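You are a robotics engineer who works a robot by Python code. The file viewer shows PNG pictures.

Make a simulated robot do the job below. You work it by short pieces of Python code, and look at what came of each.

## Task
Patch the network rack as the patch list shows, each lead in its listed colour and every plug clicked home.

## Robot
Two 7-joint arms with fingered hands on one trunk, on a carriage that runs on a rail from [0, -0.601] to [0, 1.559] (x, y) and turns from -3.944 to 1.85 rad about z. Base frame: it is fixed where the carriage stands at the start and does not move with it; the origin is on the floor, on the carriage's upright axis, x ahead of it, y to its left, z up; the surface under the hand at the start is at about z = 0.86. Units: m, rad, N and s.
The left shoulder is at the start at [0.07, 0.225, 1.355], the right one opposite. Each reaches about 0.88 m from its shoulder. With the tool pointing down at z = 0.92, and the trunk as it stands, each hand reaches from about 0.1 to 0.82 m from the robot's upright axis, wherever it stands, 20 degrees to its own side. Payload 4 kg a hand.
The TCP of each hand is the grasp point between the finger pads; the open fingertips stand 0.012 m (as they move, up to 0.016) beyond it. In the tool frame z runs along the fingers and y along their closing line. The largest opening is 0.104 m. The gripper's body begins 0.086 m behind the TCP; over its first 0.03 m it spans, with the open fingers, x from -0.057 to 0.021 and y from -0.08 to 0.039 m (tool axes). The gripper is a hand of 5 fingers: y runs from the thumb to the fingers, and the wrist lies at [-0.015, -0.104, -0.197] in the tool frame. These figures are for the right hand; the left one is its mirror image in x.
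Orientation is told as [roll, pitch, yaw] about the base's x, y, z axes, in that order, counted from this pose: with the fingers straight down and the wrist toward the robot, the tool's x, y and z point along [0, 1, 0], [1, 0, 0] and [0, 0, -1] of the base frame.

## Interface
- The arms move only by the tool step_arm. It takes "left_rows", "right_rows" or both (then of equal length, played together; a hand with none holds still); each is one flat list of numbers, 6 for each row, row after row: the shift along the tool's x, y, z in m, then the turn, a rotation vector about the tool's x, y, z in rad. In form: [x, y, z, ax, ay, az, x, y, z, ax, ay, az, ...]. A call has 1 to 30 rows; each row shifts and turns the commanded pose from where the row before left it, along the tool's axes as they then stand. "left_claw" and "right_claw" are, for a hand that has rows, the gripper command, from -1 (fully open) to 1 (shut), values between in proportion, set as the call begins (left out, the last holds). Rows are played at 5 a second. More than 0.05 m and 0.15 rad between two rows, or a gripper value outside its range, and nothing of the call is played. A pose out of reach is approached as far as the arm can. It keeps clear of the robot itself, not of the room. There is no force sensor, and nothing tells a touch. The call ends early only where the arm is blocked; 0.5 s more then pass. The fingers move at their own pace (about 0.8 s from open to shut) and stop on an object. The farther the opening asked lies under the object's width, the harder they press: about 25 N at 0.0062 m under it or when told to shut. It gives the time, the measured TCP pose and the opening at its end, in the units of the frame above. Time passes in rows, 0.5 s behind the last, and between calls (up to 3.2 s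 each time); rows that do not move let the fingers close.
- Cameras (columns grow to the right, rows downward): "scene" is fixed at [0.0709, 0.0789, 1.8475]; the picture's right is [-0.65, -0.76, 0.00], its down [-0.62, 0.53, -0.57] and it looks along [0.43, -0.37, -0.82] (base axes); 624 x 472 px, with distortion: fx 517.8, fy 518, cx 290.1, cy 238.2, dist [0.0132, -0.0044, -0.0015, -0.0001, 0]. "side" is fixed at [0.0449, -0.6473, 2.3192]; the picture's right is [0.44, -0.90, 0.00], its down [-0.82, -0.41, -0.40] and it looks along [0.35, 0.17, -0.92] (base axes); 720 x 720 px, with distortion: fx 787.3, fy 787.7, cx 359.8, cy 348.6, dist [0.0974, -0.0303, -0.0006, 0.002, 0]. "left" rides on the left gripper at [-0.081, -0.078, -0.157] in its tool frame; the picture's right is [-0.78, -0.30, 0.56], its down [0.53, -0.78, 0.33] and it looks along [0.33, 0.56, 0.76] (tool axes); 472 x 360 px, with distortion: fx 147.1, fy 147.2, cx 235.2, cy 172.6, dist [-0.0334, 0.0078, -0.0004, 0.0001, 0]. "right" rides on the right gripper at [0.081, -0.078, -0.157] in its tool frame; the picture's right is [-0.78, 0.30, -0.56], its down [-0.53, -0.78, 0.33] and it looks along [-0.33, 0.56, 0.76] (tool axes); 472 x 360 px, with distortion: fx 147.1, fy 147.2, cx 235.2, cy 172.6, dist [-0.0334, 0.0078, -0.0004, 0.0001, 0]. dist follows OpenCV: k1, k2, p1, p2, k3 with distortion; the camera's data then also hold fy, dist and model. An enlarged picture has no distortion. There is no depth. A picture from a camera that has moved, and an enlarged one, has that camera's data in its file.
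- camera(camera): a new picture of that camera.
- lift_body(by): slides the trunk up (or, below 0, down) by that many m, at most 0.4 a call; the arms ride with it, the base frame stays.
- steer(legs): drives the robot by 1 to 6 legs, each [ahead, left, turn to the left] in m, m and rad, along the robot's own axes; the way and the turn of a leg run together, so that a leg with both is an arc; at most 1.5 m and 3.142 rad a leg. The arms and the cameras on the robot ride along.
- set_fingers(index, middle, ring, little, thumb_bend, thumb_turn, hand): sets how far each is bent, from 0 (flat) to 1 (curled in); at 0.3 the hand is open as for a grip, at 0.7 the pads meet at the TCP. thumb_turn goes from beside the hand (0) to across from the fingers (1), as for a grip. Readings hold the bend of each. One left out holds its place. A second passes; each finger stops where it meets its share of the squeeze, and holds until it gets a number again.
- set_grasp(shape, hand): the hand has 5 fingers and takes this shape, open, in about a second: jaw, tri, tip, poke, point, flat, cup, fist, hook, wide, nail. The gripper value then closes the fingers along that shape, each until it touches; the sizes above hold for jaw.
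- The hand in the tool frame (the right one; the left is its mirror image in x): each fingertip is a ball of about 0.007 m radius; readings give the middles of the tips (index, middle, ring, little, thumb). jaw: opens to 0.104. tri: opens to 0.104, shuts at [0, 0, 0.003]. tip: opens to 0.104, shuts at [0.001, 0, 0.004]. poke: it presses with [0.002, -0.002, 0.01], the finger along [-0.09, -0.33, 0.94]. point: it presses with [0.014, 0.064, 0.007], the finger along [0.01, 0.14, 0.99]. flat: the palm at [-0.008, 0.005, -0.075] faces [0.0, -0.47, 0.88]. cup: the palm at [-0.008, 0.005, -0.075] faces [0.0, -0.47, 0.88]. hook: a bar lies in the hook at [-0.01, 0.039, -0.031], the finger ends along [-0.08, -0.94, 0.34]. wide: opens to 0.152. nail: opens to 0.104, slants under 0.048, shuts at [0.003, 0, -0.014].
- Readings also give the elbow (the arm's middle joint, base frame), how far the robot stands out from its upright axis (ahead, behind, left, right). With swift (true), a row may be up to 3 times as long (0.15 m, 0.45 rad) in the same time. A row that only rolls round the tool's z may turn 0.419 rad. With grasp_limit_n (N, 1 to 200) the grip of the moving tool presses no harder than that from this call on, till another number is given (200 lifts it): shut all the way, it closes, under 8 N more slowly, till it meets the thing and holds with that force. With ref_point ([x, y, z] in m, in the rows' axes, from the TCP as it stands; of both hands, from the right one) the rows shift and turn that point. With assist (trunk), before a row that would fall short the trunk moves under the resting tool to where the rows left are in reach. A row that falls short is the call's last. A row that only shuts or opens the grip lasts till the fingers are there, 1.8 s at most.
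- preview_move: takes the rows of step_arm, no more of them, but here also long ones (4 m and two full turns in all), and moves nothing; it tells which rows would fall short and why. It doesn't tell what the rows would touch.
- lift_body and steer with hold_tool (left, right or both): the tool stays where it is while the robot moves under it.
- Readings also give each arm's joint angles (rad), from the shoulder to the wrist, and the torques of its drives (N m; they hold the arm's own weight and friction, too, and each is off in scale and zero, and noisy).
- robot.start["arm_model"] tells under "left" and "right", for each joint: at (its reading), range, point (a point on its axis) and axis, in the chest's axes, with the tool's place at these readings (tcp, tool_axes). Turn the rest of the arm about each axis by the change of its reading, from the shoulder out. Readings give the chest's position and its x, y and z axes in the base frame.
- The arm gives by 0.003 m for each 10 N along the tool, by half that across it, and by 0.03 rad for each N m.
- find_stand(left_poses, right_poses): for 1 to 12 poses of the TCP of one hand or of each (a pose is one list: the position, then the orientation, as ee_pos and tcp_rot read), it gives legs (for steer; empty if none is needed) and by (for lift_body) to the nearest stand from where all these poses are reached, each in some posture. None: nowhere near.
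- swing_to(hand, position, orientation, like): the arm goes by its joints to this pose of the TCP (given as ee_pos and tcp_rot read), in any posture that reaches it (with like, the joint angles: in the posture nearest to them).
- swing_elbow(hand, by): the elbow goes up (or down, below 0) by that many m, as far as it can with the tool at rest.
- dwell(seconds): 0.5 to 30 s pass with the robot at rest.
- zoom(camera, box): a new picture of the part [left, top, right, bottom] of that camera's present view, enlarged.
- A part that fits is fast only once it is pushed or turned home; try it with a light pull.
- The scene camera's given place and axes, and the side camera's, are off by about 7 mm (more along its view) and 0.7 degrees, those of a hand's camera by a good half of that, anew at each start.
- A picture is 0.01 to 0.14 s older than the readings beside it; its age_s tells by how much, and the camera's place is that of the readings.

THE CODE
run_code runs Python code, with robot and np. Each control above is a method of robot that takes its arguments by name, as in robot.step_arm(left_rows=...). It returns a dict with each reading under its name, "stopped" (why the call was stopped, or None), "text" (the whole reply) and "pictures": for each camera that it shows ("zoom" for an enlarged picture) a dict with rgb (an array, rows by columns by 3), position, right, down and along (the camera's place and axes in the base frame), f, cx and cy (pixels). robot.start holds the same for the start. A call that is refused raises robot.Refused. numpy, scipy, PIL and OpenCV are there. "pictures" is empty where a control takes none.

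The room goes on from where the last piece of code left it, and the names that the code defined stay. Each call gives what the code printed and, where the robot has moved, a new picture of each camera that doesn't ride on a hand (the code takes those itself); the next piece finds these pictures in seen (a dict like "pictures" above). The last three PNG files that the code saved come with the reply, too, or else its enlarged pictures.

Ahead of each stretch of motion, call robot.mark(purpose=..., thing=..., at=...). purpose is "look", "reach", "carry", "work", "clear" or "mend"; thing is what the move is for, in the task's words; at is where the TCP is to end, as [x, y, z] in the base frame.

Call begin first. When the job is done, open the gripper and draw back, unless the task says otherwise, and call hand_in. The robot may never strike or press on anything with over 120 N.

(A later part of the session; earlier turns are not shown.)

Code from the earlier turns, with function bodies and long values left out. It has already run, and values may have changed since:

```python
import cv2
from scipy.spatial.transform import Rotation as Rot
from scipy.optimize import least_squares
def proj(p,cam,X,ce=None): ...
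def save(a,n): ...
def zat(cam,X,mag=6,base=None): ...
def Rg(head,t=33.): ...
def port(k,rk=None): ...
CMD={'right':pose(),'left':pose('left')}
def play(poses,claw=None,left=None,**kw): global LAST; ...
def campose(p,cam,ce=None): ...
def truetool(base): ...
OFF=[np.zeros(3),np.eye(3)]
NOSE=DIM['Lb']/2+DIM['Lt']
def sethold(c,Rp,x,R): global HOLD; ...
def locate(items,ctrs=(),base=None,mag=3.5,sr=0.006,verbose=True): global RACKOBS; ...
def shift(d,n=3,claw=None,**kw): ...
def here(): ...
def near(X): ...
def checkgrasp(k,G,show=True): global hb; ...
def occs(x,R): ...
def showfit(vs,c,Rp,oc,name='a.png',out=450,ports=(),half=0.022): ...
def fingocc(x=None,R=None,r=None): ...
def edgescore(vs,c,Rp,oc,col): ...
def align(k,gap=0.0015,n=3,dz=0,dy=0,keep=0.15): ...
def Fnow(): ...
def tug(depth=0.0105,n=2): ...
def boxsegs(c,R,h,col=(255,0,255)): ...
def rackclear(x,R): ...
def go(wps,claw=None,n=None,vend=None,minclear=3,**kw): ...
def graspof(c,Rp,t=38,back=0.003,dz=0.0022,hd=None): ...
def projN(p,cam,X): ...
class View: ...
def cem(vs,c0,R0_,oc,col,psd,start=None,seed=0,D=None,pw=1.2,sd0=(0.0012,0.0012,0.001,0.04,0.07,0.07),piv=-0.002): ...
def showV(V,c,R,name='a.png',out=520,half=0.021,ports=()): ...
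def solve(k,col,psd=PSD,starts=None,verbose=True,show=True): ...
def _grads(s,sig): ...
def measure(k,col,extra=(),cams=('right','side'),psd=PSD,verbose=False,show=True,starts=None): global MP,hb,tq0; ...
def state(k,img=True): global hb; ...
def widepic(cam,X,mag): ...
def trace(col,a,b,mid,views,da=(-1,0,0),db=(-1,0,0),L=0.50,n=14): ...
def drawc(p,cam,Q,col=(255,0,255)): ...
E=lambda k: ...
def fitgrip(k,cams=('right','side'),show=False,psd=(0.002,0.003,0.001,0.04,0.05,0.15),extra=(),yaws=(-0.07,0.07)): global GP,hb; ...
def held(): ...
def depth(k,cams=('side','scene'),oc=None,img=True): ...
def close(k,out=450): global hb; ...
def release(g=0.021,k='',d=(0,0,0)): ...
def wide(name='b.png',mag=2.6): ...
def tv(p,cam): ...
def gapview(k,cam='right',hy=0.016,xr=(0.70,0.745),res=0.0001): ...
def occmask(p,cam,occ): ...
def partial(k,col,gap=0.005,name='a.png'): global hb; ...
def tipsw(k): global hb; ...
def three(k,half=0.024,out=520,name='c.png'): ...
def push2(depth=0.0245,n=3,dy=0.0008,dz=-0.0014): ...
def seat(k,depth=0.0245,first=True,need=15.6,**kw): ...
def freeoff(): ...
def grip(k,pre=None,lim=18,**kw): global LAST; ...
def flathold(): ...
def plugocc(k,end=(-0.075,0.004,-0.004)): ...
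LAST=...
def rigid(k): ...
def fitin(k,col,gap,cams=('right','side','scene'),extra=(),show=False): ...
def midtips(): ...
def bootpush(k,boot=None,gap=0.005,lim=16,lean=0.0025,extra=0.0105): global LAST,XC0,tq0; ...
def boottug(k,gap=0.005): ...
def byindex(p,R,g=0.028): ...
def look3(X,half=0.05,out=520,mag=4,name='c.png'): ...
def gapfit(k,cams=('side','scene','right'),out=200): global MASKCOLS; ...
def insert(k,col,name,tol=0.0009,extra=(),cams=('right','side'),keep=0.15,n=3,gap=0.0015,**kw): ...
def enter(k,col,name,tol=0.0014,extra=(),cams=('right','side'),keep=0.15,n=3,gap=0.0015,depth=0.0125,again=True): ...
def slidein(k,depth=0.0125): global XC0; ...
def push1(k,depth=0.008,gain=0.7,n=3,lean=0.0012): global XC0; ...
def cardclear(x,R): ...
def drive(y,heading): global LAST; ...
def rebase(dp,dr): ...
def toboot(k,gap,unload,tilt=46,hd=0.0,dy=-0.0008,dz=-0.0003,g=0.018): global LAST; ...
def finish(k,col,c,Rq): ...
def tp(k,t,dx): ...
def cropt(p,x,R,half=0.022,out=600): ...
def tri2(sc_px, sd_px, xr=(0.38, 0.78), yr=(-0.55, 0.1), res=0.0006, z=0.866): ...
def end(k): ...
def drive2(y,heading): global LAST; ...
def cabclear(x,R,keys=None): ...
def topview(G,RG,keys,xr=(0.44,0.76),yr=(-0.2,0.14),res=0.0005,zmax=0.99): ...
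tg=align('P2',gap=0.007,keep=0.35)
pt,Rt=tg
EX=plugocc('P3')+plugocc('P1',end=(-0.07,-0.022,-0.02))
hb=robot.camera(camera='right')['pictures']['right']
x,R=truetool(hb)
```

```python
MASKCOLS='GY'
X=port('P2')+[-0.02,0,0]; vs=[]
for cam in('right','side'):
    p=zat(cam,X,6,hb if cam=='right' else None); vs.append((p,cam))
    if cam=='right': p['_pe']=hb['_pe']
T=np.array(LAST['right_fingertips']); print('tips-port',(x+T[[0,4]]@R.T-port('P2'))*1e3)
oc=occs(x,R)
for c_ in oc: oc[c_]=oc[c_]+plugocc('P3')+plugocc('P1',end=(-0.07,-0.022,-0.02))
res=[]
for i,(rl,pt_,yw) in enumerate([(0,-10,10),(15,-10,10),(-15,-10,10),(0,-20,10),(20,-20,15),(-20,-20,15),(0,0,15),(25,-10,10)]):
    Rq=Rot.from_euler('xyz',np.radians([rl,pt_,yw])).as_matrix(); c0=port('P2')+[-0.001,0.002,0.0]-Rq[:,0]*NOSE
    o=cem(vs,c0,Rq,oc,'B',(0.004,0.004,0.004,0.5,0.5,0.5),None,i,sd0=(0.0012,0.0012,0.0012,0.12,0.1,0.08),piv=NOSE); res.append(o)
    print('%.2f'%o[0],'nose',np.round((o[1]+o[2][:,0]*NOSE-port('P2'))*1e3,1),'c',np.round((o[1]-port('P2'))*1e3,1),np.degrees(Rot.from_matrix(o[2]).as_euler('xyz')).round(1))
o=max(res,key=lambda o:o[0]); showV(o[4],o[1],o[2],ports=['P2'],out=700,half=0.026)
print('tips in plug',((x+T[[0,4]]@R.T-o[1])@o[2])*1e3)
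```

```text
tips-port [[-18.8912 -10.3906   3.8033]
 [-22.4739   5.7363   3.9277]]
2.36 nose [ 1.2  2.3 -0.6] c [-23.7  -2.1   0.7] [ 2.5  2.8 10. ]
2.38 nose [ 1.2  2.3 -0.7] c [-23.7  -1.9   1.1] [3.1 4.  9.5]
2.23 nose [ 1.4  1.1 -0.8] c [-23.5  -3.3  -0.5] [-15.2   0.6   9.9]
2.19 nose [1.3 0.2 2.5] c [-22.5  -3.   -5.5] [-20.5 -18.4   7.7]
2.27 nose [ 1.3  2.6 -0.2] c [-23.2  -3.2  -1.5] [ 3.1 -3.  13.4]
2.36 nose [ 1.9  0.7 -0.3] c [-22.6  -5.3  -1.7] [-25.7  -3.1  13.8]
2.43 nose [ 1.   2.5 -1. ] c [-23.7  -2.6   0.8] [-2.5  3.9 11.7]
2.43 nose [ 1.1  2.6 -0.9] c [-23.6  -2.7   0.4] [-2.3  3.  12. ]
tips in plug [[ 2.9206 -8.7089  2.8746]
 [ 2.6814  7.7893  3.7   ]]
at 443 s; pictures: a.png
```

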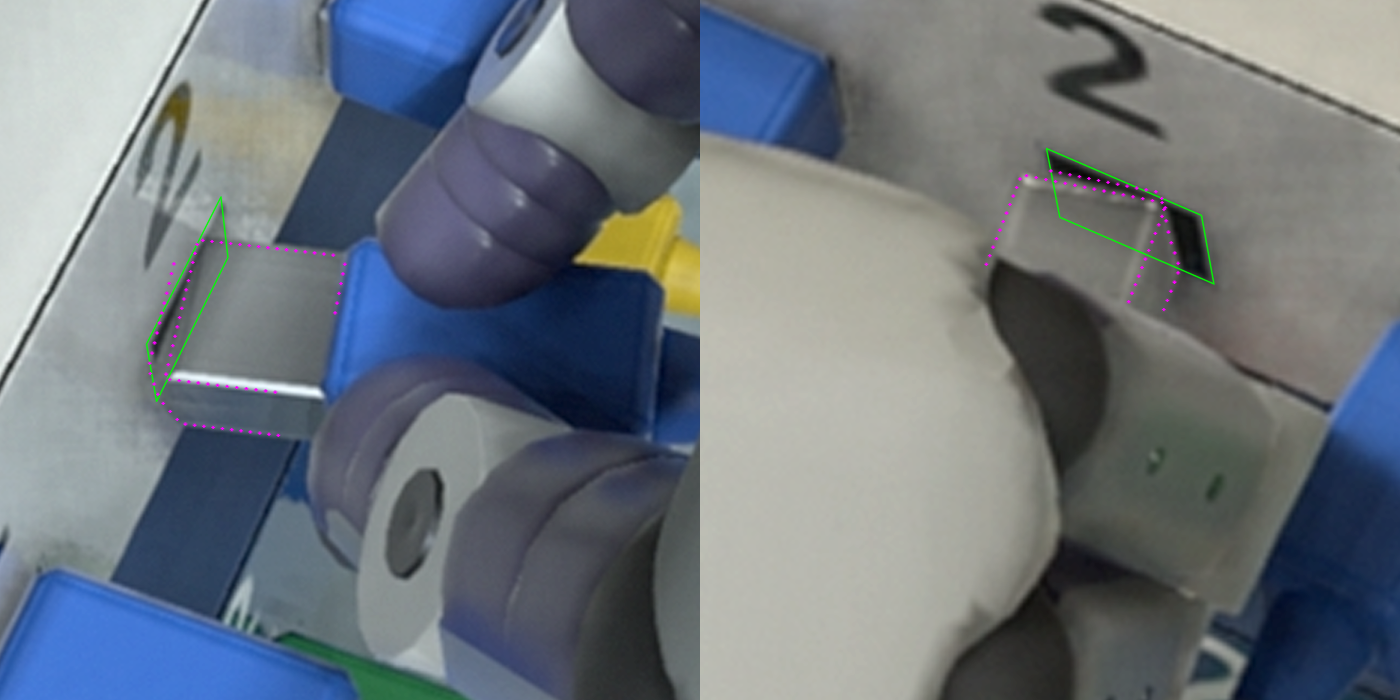

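```python
CR=[]
for (p,cam),Xc,hf in zip(vs,(port('P2')+[-0.02,0,-0.002],port('P2')+[-0.006,0,0]),(0.028,0.016)):
    Rc,t=campose(p,cam); h=hf*p['f']/((Xc-t)@Rc[:,2]); u,v=proj(p,cam,Xc); s=900/(2*h)
    M=np.array([[s,0,450-s*u],[0,s,450-s*v]]); im=cv2.warpAffine(np.asarray(p['rgb']).astype(np.uint8),M,(900,900),flags=cv2.INTER_CUBIC)
    im=(255*(im/255.)**0.75).astype(np.uint8)
    for g in range(0,900,100):
        cv2.line(im,(g,0),(g,8),(255,255,0),1); cv2.putText(im,str(g),(g+2,20),0,0.4,(255,255,0),1); cv2.line(im,(0,g),(8,g),(255,255,0),1); cv2.putText(im,str(g),(10,g+4),0,0.4,(255,255,0),1)
    CR.append((p,cam,M,im)); save(im,'k_%s.png'%cam)
```

```text
at 443 s; pictures: k_right.png, k_side.png
```

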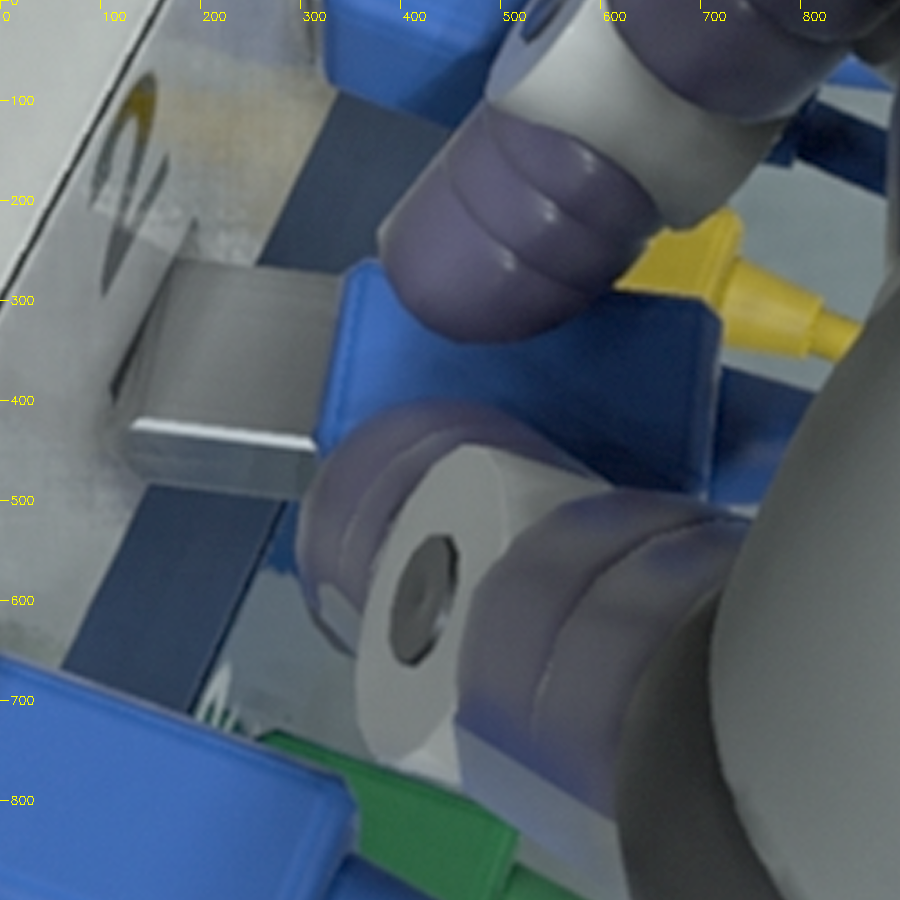

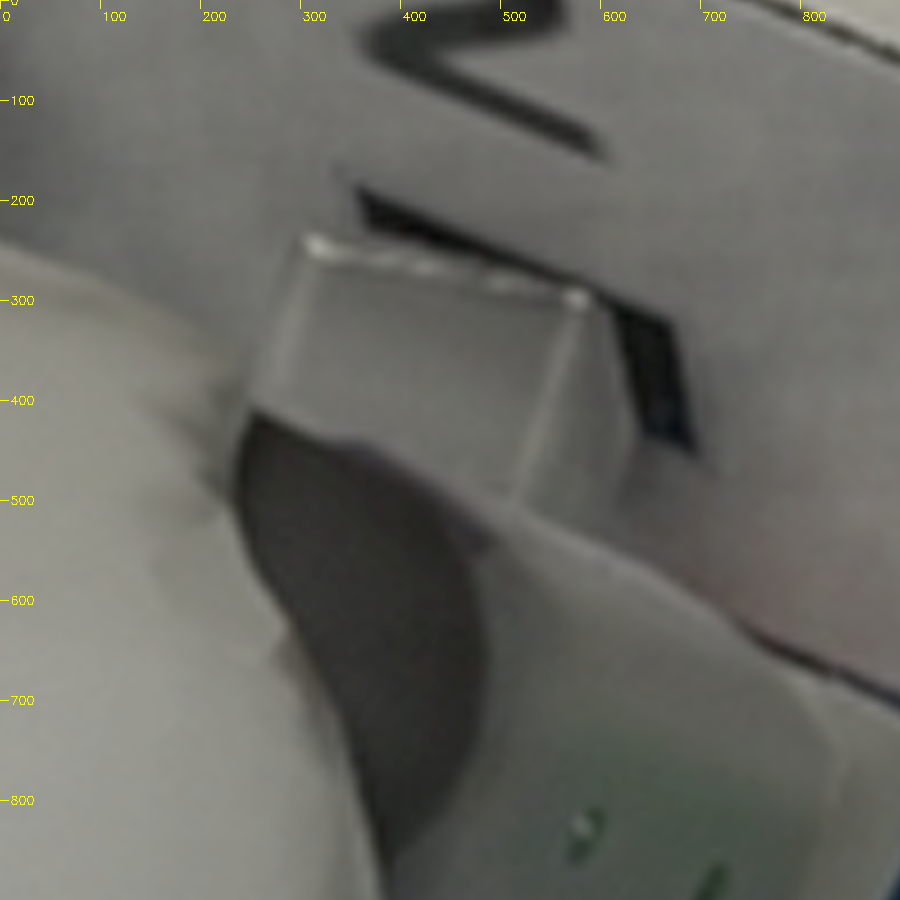

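```python
def pj(i,X):
    p,cam,M,_=CR[i]; uv=proj(p,cam,X); return uv@M[:,:2].T+M[:,2]
PT=[(0,(23.3,5.7,3.9),(132,424)),(0,(23.3,-5.8,4.0),(178,262)),(0,(11.0,-6.5,5.6),(362,259)),(0,(-11.4,-6.5,5.5),(712,305)),(1,(23.3,5.6,3.9),(315,245)),(1,(23.3,-5.6,3.9),(580,298)),(1,(23.3,-5.8,-4.0),(632,450))]
LN=[(0,(23,5.7,3.9),(12,5.7,3.9),(316,443)),(0,(23,-5.8,4.0),(12,-5.8,4.0),(340,275)),(0,(23,5.7,-3.9),(12,5.7,-3.9),(150,484)),(0,(23,5.7,-3.9),(12,5.7,-3.9),(298,499)),
(0,(-11.5,-6,5.4),(-11.5,6,5.4),(720,340)),(0,(-11.5,-6,5.4),(-11.5,6,5.4),(706,495)),(0,(11.6,-6,5.3),(11.6,6,5.3),(345,275)),(0,(11.6,-6,5.3),(11.6,6,5.3),(318,435)),(0,(11,-6.6,5.6),(-11,-6.6,5.6),(640,291)),
(1,(23,-5.7,3.9),(12,-5.7,3.9),(515,500)),(1,(23,5.7,3.9),(12,5.7,3.9),(265,400))]
def resid(e):
    Rq=Rot.from_euler('xyz',e[3:]).as_matrix(); c=port('P2')+e[:3]*1e-3; W=lambda q:c+Rq@np.array(q)*1e-3; r=[]
    for i,q,uv in PT: r+=list((pj(i,W(q))-uv)/(16 if i==0 else 28)/0.35)
    for i,a,b,uv in LN:
        A,B=pj(i,W(a)),pj(i,W(b)); d=(B-A)/np.linalg.norm(B-A); w=np.array(uv)-A; r.append((d[0]*w[1]-d[1]*w[0])/(16 if i==0 else 28)/0.2)
    return np.array(r)
for st in([-24,-2,-5,0,-0.3,0.1],[-24,-2,0,0,0.05,0.2],[-24,-2,-5,-0.3,-0.3,0.1]):
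    s=least_squares(resid,st,loss='soft_l1'); e=s.x; Rq=Rot.from_euler('xyz',e[3:]).as_matrix(); cq=port('P2')+e[:3]*1e-3
    sd=np.sqrt(np.diag(np.linalg.inv(s.jac.T@s.jac)))
    print(round(s.cost,1),e[:3].round(1),np.degrees(e[3:]).round(1),'sd',sd[:3].round(1),np.degrees(sd[3:]).round(1),'nose',((cq+Rq[:,0]*0.025-port('P2'))*1e3).round(1))
print(s.fun.round(1)); print('tips in plug',((x+T[[0,4]]@R.T-cq)@Rq*1e3).round(1))
```

```text
14.6 [-24.1  -2.7   0.7] [-1.6  3.8 11.6] sd [0.3 0.4 0.8] [2.2 1.8 1. ] nose [ 0.4  2.4 -0.9]
14.6 [-24.1  -2.7   0.7] [-1.6  3.8 11.6] sd [0.3 0.4 0.8] [2.2 1.8 1. ] nose [ 0.4  2.4 -0.9]
14.6 [-24.1  -2.7   0.7] [-1.6  3.8 11.6] sd [0.3 0.4 0.8] [2.2 1.8 1. ] nose [ 0.4  2.4 -0.9]
[-0.2  0.4 -1.2 -0.5  0.3 -0.   2.1 -0.8 -1.  -0.3  2.6  0.7  0.3 -0.8 -1.7 -1.1  0.9 -0.2  0.1 -1.8  2.   0.1  0.6  2.7 -4.2]
tips in plug [[ 3.3 -8.7  3.1]
 [ 3.   7.8  3.6]]
at 443 s; pictures: none, as the robot has not moved
```

```python
def wire(i,cq,Rq,im,col=(255,0,255)):
    def box(x0,x1,w,h):
        V=np.array([[xx,sy*w,sz*h] for xx in(x0,x1) for sy,sz in((1,1),(-1,1),(-1,-1),(1,-1))])*1e-3; U=pj(i,cq+V@Rq.T)
        for a,b in[(0,1),(1,2),(2,3),(3,0),(4,5),(5,6),(6,7),(7,4),(0,4),(1,5),(2,6),(3,7)]: cv2.line(im,tuple(U[a].astype(int).tolist()),tuple(U[b].astype(int).tolist()),col,1,cv2.LINE_AA)
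    box(-11.6,11.6,6.7,5.7); box(11.9,23.3,5.8,4.0)
    for t in T[[0,4]]:
        u=pj(i,x+R@t); r=np.linalg.norm(pj(i,x+R@t+campose(CR[i][0],CR[i][1])[0][:,0]*0.007)-u); cv2.circle(im,tuple(u.astype(int).tolist()),int(r),(0,255,0),1,cv2.LINE_AA)
    return im
rows=[]
for ptc in(3.8,-8,-16):
    s=least_squares(lambda v:resid(np.r_[v[:4],np.radians(ptc),v[4]]),[-24,-2,-3,0,0.2],loss='soft_l1'); v=s.x; e=np.r_[v[:4],np.radians(ptc),v[4]]
    Rq=Rot.from_euler('xyz',e[3:]).as_matrix(); cq=port('P2')+e[:3]*1e-3
    print(ptc,round(s.cost,1),e[:3].round(1),np.degrees(e[3:]).round(1),'nose',((cq+Rq[:,0]*0.025-port('P2'))*1e3).round(1),'tips',((x+T[[0,4]]@R.T-cq)@Rq*1e3).round(1).tolist()); print(s.fun.round(1))
    rows.append(np.vstack([wire(0,cq,Rq,CR[0][3].copy())[130:680,50:800],wire(1,cq,Rq,CR[1][3].copy())[130:680,50:800]]))
save(np.hstack(rows),'a.png')
```

```text
3.8 14.6 [-24.1  -2.7   0.7] [-1.6  3.8 11.6] nose [ 0.4  2.4 -0.9] tips [[3.3, -8.7, 3.1], [3.0, 7.8, 3.6]]
[-0.2  0.3 -1.2 -0.5  0.3 -0.   2.1 -0.8 -1.  -0.3  2.6  0.7  0.3 -0.8 -1.7 -1.1  0.9 -0.2  0.1 -1.8  2.   0.1  0.6  2.8 -4.2]
-8 29.0 [-22.6  -4.5  -3.5] [ 0.3 -8.  17.4] nose [1.  2.9 0. ] tips [[2.8, -6.7, 7.0], [4.2, 9.7, 6.8]]
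[ 1.3 -0.2 -2.8 -1.  -0.2  0.  -0.3 -0.  -1.9 -0.2  2.6 -1.2  0.7 -6.8 -0.4 -1.3  0.8 -0.1 -2.9  0.7  1.4  5.  -0.8  8.6 -0.7]
-16 49.3 [-21.6  -5.5  -5.7] [ -1.5 -16.   21.4] nose [0.7 3.3 1.2] tips [[3.3, -5.8, 8.8], [5.8, 10.5, 8.6]]
[  3.9   0.   -2.3  -1.4   0.1   0.   -2.8   0.2  -3.7   1.    1.   -2.3  -0.1 -10.9  -0.4  -1.    1.4   0.6  -6.6   0.1   2.1   9.4  -1.6   9.8  -0.8]
at 443 s; pictures: none, as the robot has not moved
```

View a.png

```text
The path a.png is not an absolute path, it should start with `/`. Maybe you meant /a.png?
```

```python
import os; print(os.getcwd()); im=np.hstack(rows); print(im.shape); save(cv2.resize(im,None,fx=0.85,fy=0.85,interpolation=cv2.INTER_AREA),'ov.png')
```

```text
/workdir/runs/start0
(1100, 2250, 3)
at 443 s; pictures: ov.png
```

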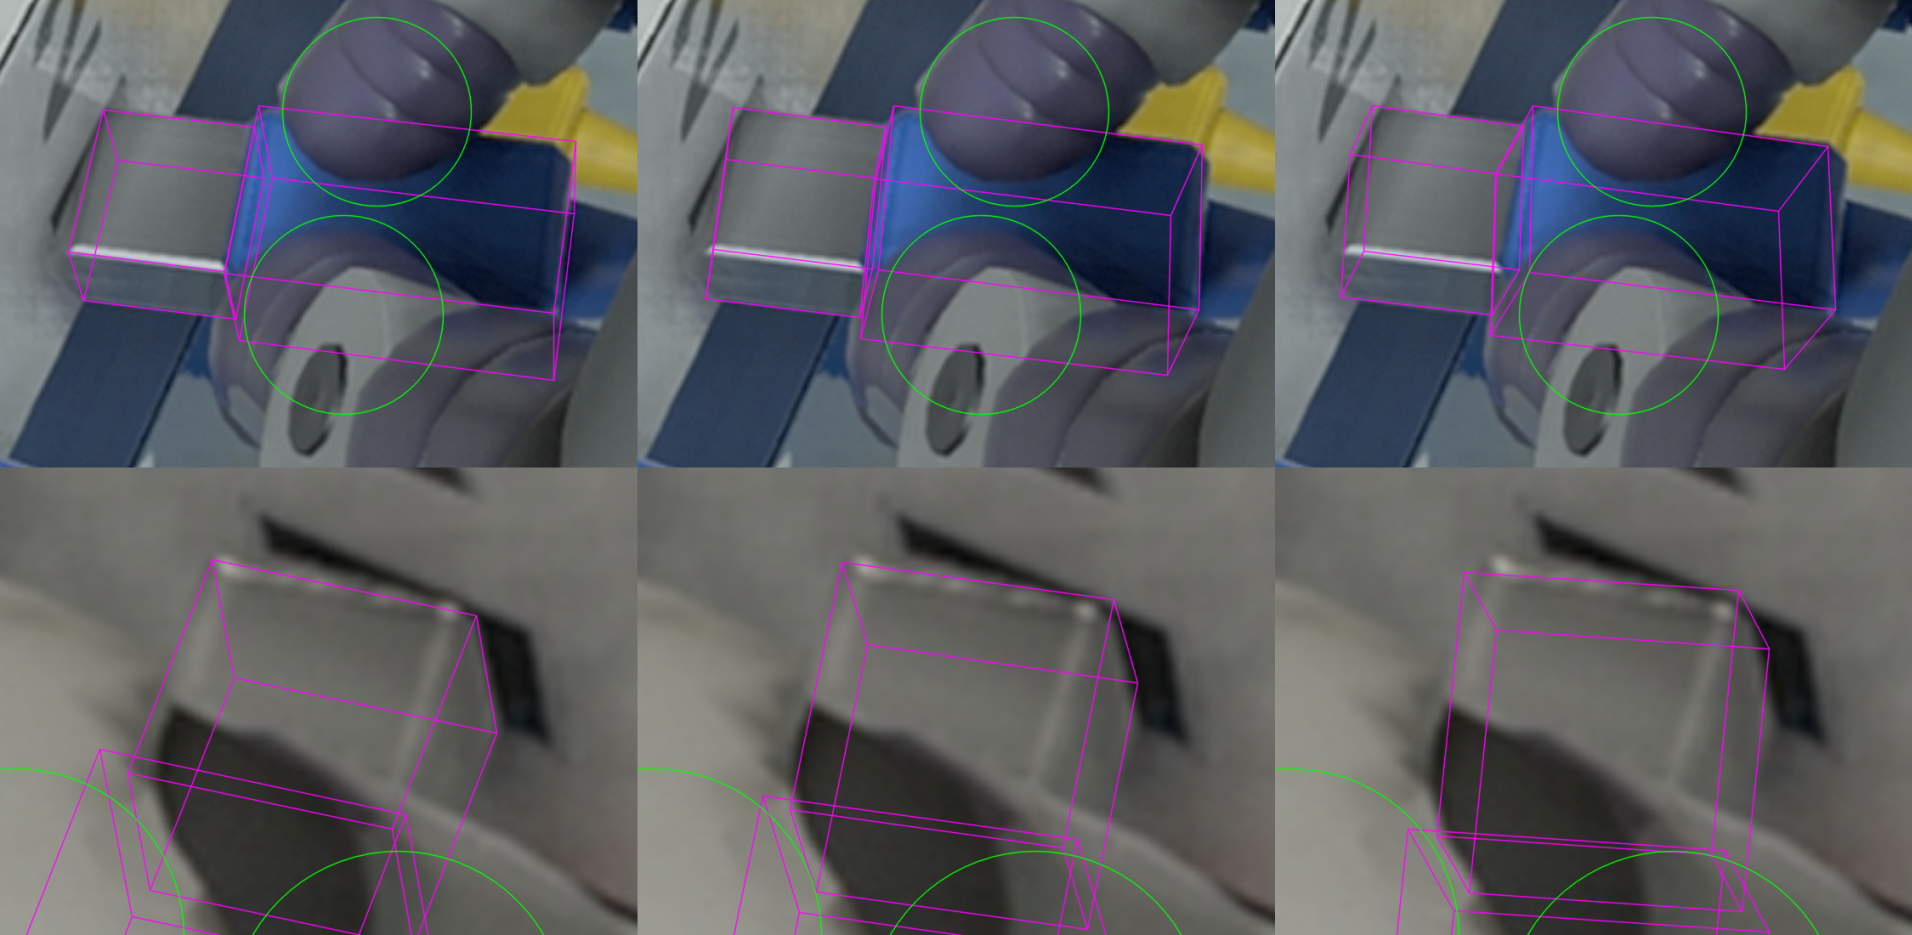

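```python
robot.mark(purpose='mend',thing='blue plug that caught on the rim of panel port 2',at=(here()[0]+[-0.008,0,0]).tolist())
s=least_squares(lambda v:resid(np.r_[v[:4],0.0,v[4]]),[-24,-2,-3,0,0.2],loss='soft_l1'); v=s.x; e=np.r_[v[:4],0,v[4]]
Rq=Rot.from_euler('xyz',e[3:]).as_matrix(); cq=port('P2')+e[:3]*1e-3; sethold(cq,Rq,x,R); print(HOLD[0])
shift([-0.008,0.0005,0],3); print(LAST['right_bend'])
e=measure('P2','B',extra=EX,psd=(0.003,0.003,0.003,0.2,0.2,0.2),show=False); showV(MP['V'],MP['c'],MP['Rp'],ports=['P2'],out=600); tipsw('P2')
T=np.array(LAST['right_fingertips']); print('tips in plug',((MP['x']+T[[0,4]]@MP['R'].T-MP['c'])@MP['Rp']*1e3).round(1))
look3(port('P2')+[-0.028,0,-0.004],half=0.034,out=620,mag=5.5)
```

```text
[-0.005   0.0017  0.0041]
t 443.9 n 3 pos [ 0.7094 -0.1041  1.0187] err mm/mrad [-2.   3.4 -0.  -2.3 -0.7  6.5] gap 0.0112 tips [0.001, 0.0092, 0.003] [0.0044, -0.0097, 0.0023] elb [0.2722, -0.0937, 1.1252]
[0.69, 1.0, 1.0, 1.0, 0.66, 1.0]
locate n 34 / 34 pe [ 0.2 -0.  -0.7 -0.7 -0.6 -0.6] med px 0.21
true-cmd mm [-1.8  3.1 -0.5] mrad [-1.4  0.9  8.4]
  score 2.436 nose [-2.55  0.84 -0.19] rpy [ 3.3 -1.8 -2.5] slip [3.1 2.2 0.7] [  2.5  -2.2 -15.8]
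  score 2.436 nose [-2.55  0.88 -0.21] rpy [ 3.3 -1.7 -2.1] slip [3.  2.1 0.7] [  2.5  -2.1 -15.5]
  score 2.436 nose [-2.55  0.87 -0.16] rpy [ 3.2 -2.  -2.3] slip [3.1 2.1 0.6] [  2.4  -2.4 -15.6]
  score 2.362 nose [-2.32  0.98  0.21] rpy [ 1.9 -3.9 -0.7] slip [3.1 1.4 0.1] [  0.9  -4.1 -13.9]
index-port [-25.9  -7.8   2.8] thumb-port [-24.6  11.3   4.8] mid [-25.2   1.7   3.8] F [0. 0. 0.]
tips in plug [[ 2.7 -9.   4.3]
 [ 3.2 10.1  5.2]]
at 445 s; pictures: scene, side, a.png, c.png
```

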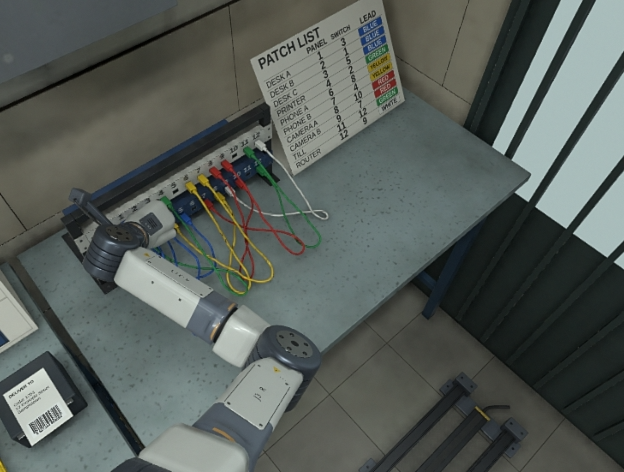

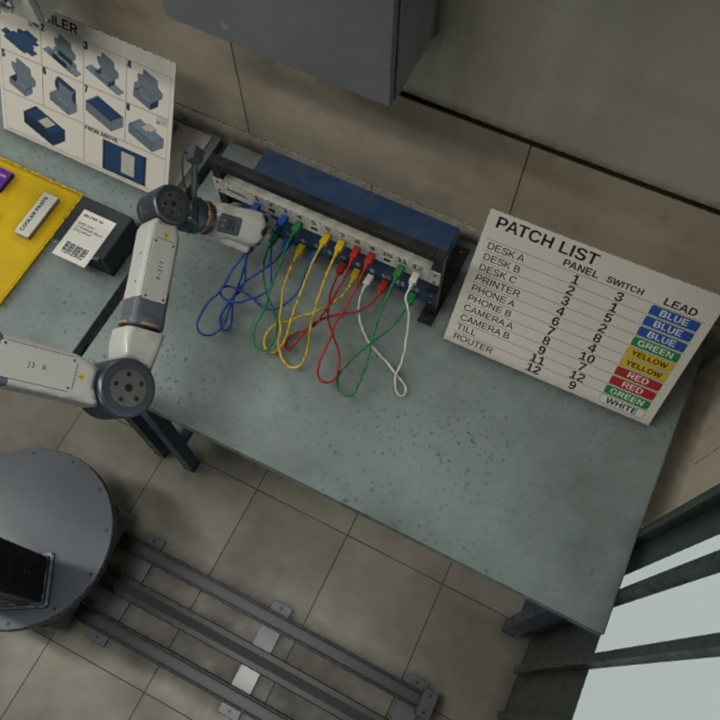

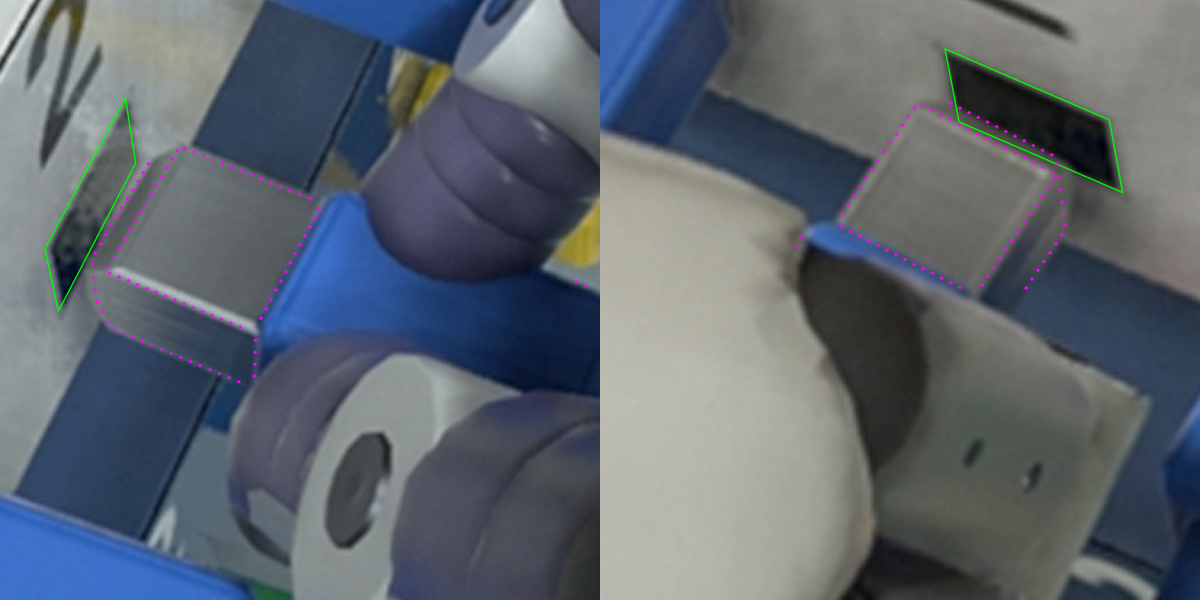

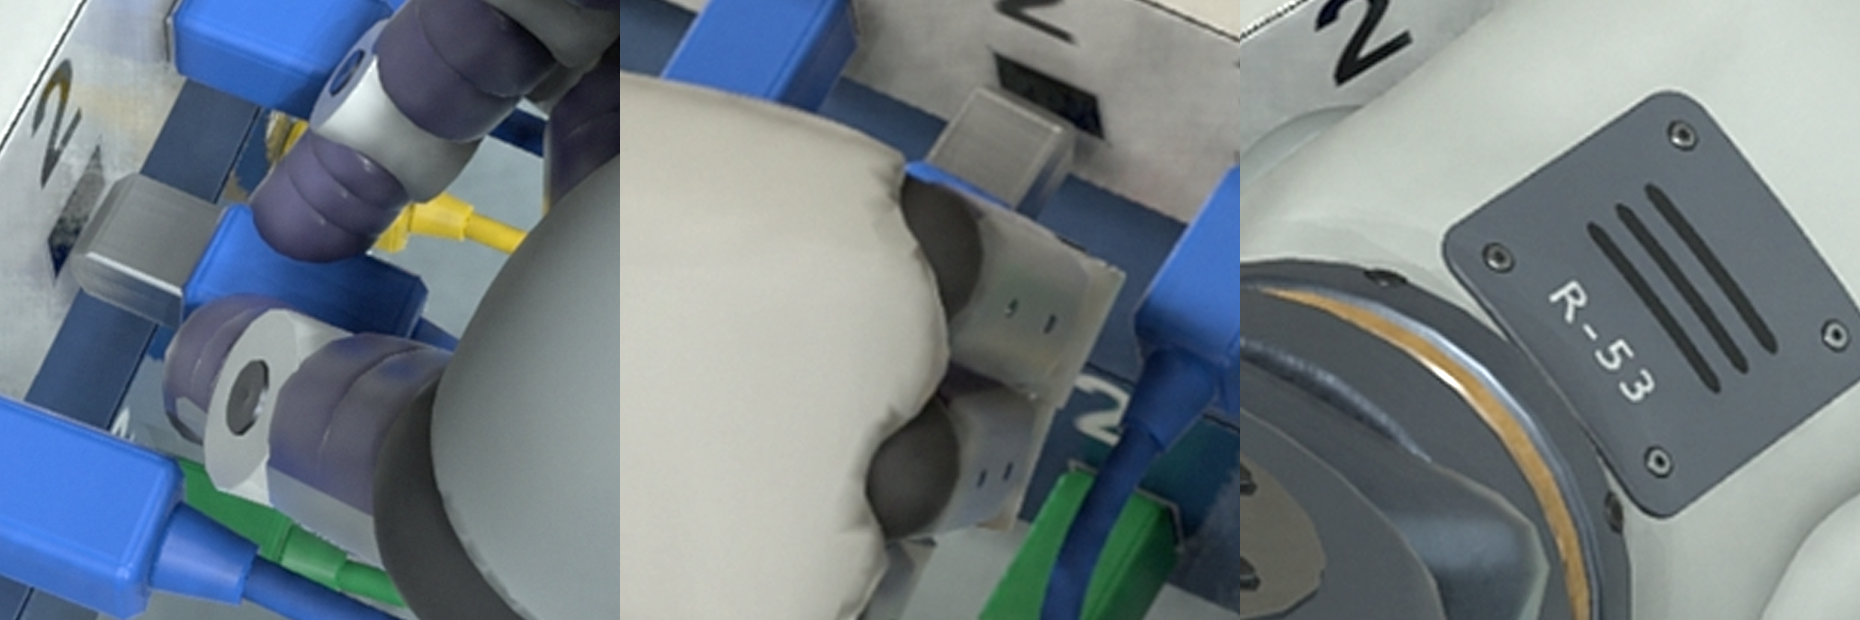

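```python
sethold(MP['c'],MP['Rp'],MP['x'],MP['R'])
x,R=here(); print(rackclear(x+[0.011,0,0],R))
robot.mark(purpose='mend',thing='plug blue lead into panel port 2',at=(x+[0.0105,-0.001,0]).tolist())
shift([0.0020,-0.0012,0.0],2)
e=measure('P2','B',extra=EX,psd=(0.0015,0.0015,0.001,0.08,0.1,0.15),show=False); showV(MP['V'],MP['c'],MP['Rp'],ports=['P2'],out=600); tipsw('P2')
```

```text
(6.5, 0)
t 445.5 n 2 pos [ 0.7123 -0.1053  1.0172] err mm/mrad [-1.1  3.4 -1.5 -2.3 -0.7  6.5] gap 0.0077 tips [0.0019, 0.0087, 0.0038] [0.0028, -0.0101, 0.0037] elb [0.2743, -0.0931, 1.1257]
locate n 26 / 26 pe [-0.8  0.5 -0.6 -2.2 -0.5 -0. ] med px 0.11
true-cmd mm [-0.8  2.8 -1.7] mrad [-1.8  0.3  9. ]
  score 2.717 nose [ 1.22  0.66 -0.51] rpy [ 0.4 -5.   0.9] slip [ 0.8 -0.2 -0.7] [-2.7 -3.   3.4]
  score 2.707 nose [ 1.22  0.61 -0.46] rpy [ 0.1 -5.1  0.6] slip [ 0.8 -0.2 -0.8] [-2.9 -3.2  3.1]
  score 2.706 nose [ 1.22  0.61 -0.47] rpy [ 0.2 -5.1  0.6] slip [ 0.8 -0.2 -0.8] [-2.9 -3.2  3.1]
  score 2.705 nose [ 1.22  0.61 -0.47] rpy [ 0.2 -5.1  0.6] slip [ 0.8 -0.2 -0.8] [-2.9 -3.2  3.2]
index-port [-21.5  -8.5   1.5] thumb-port [-22.   10.4   1.6] mid [-21.7   0.9   1.5] F [0. 0. 0.]
at 446 s; pictures: scene, side, a.png
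```

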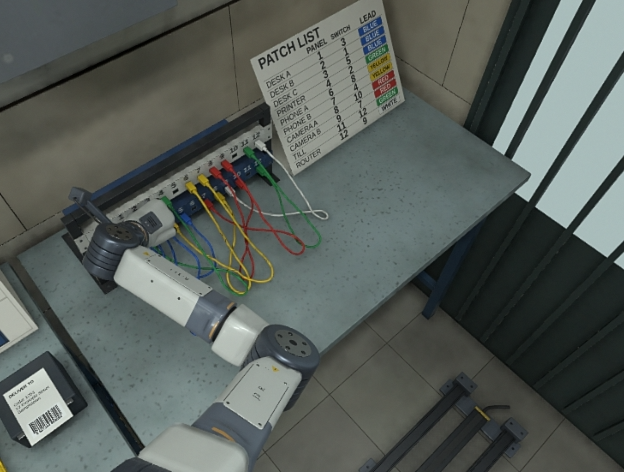

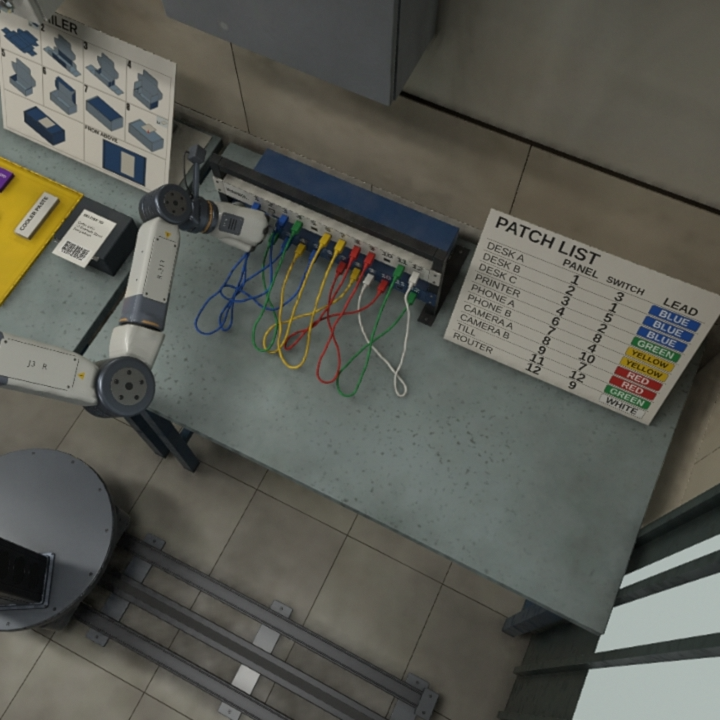

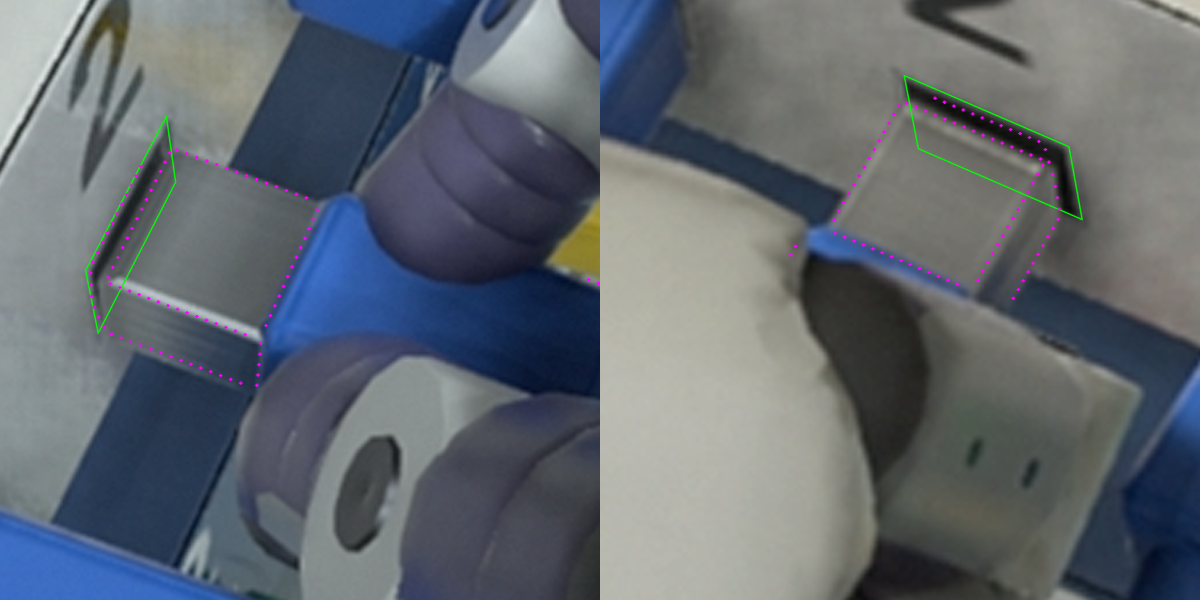

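```python
x,R=CMD['right']
play([(x+[0.0008,-0.0006,0.0011],R),(x+[0.0022,-0.0010,0.0019],R),(x+[0.0042,-0.0011,0.0022],R)])
tipsw('P2'); three('P2',half=0.028,out=520)
```

```text
t 446.7 n 3 pos [ 0.7171 -0.1082  1.0198] err mm/mrad [-0.5  1.6 -1.1 -2.3 -0.7  6.5] gap 0.0081 tips [0.0015, 0.008, 0.0029] [0.0012, -0.0096, 0.0017] elb [0.2796, -0.0908, 1.127]
index-port [-18.9  -9.1   5.3] thumb-port [-20.9   8.4   5.6] mid [-19.9  -0.4   5.5] F [ 3.3 -0.1 -0.6]
at 447 s; pictures: scene, side, c.png
```

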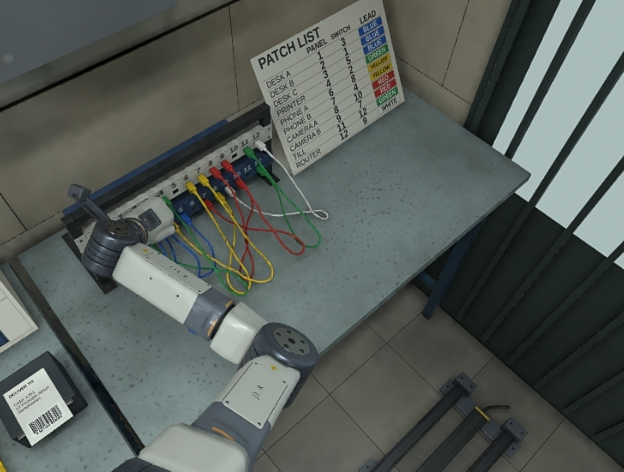

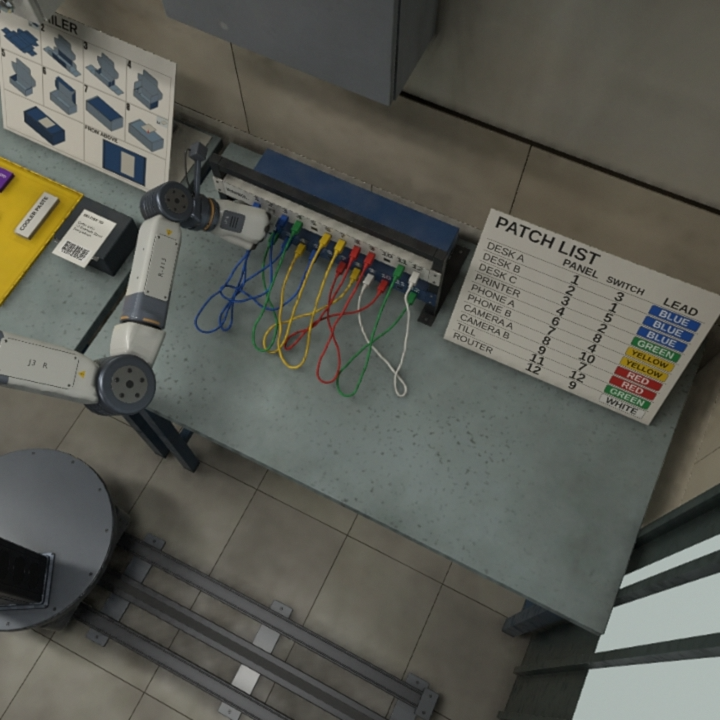

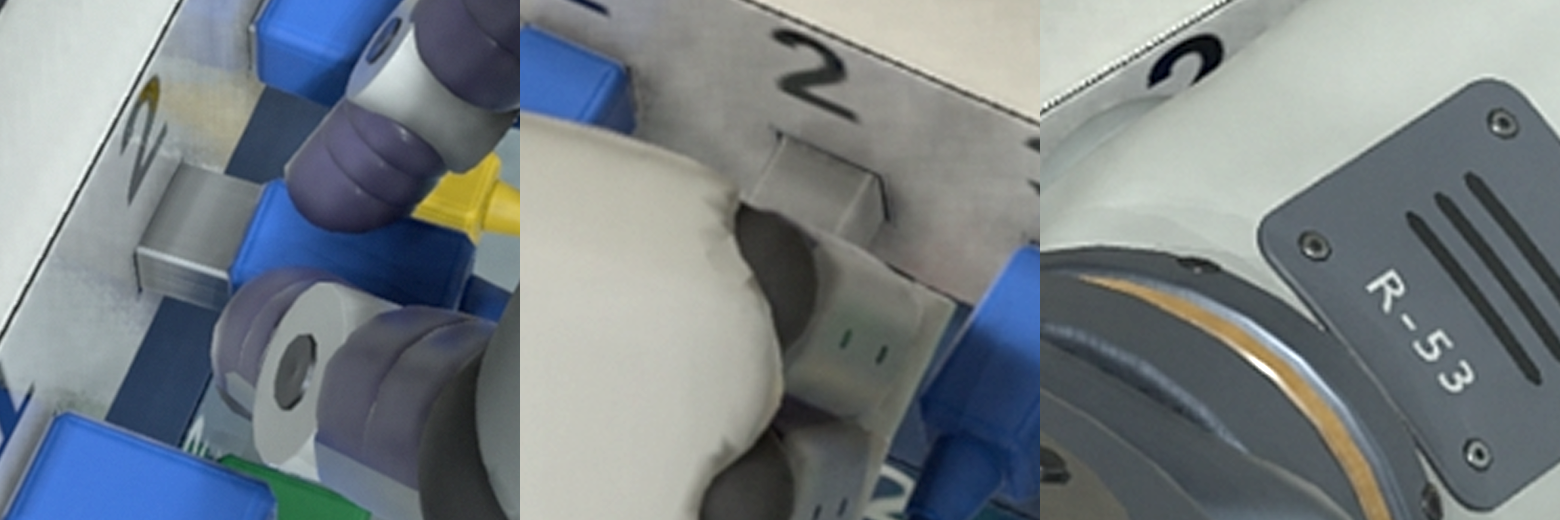

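```python
x,R=CMD['right']
play([(x+[0.002,0.0002,-0.0005],R),(x+[0.0045,0.0004,-0.0009],R),(x+[0.0065,0.0005,-0.001],R)])
tipsw('P2'); three('P2',half=0.028,out=520)
```

```text
t 447.9 n 3 pos [ 0.7185 -0.1076  1.019 ] err mm/mrad [-5.6  1.7 -0.9 -4.3  0.2  3.5] gap 0.0074 tips [0.0021, 0.0098, 0.004] [0.0009, -0.0088, 0.0023] elb [0.2856, -0.0903, 1.1245]
index-port [-13.4 -11.    4.1] thumb-port [-16.4   7.5   4.2] mid [-14.9  -1.8   4.2] F [4.8 2.5 0.4]
at 448 s; pictures: scene, side, c.png
```

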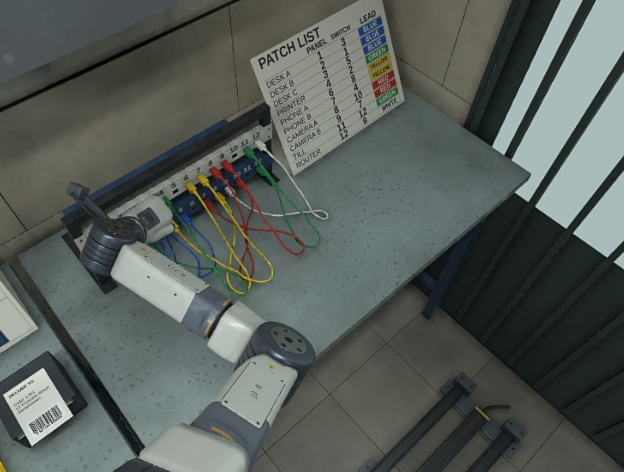

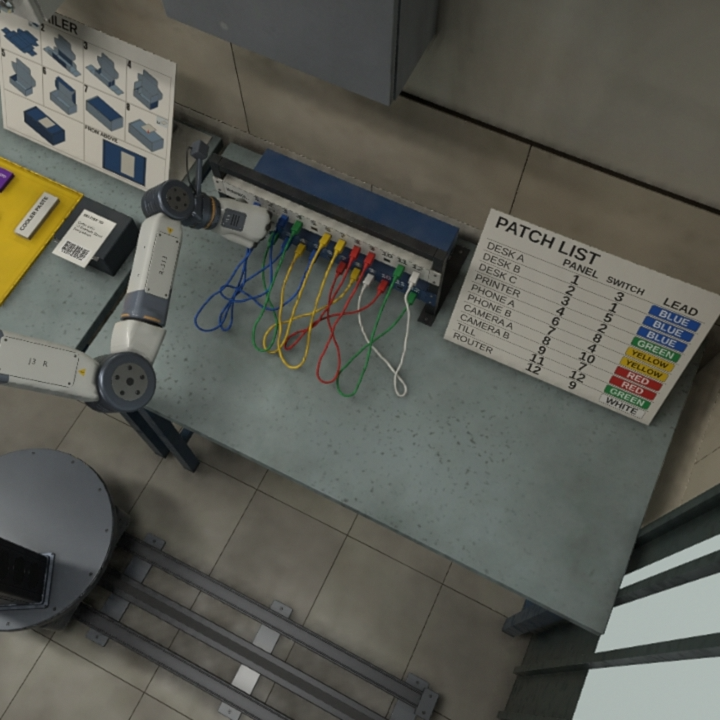

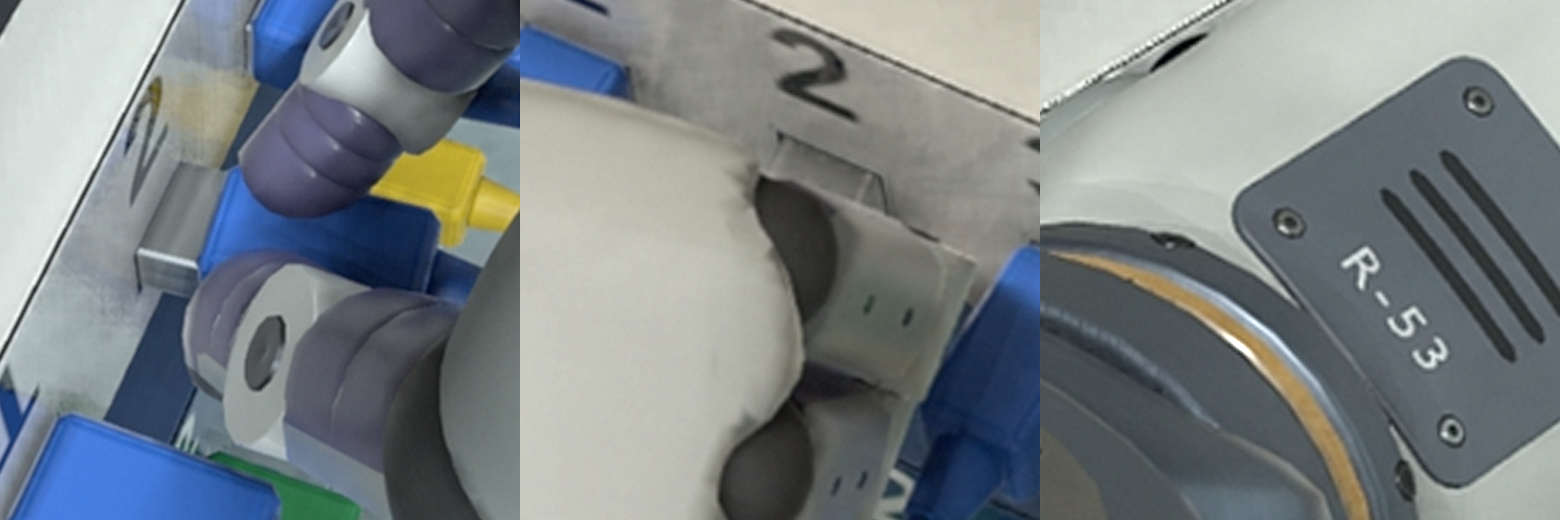

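```python
robot.mark(purpose='work',thing='press blue plug home in panel port 2',at=(port('P2')+[-0.037,0,0.002]).tolist())
x,R=CMD['right']
toboot('P2',0.0053,unload=x+[-0.003,0.0008,0.0003],tilt=48,dy=-0.0005,dz=0.0006)
three('P2',half=0.028,out=420)
sc,c,Rq=fitin('P2','B',0.0053,cams=('right','side'),extra=EX,show=True)
```

```text
t 448.9 n 3 pos [ 0.7224 -0.1049  1.02  ] err mm/mrad [ 1.3  3.6 -0.2 -2.3  0.3  8.5] gap 0.0162 tips [0.0018, 0.0132, 0.0045] [0.001, -0.0125, 0.0024] elb [0.2828, -0.0914, 1.1276]
t 450.7 n 4 pos [ 0.6975 -0.1071  1.0157] err mm/mrad [-1.1  1.5 -0.9 -3.   2.8  5.8] gap 0.018 tips [0.0017, 0.0159, 0.0037] [0.0, -0.0167, 0.003] elb [0.2311, -0.0842, 1.1001]
index-port [-37.3 -16.6   1.3] thumb-port [-39.1  16.    0.5] mid [-38.2  -0.3   0.9] F [-1.9  1.7  0.3]
score 2.51 gap 5.7 rpy [-1.3 -2.7  0.2] boot-port [-37.2   0.3  -1.6]
at 451 s; pictures: scene, side, c.png, a.png
```

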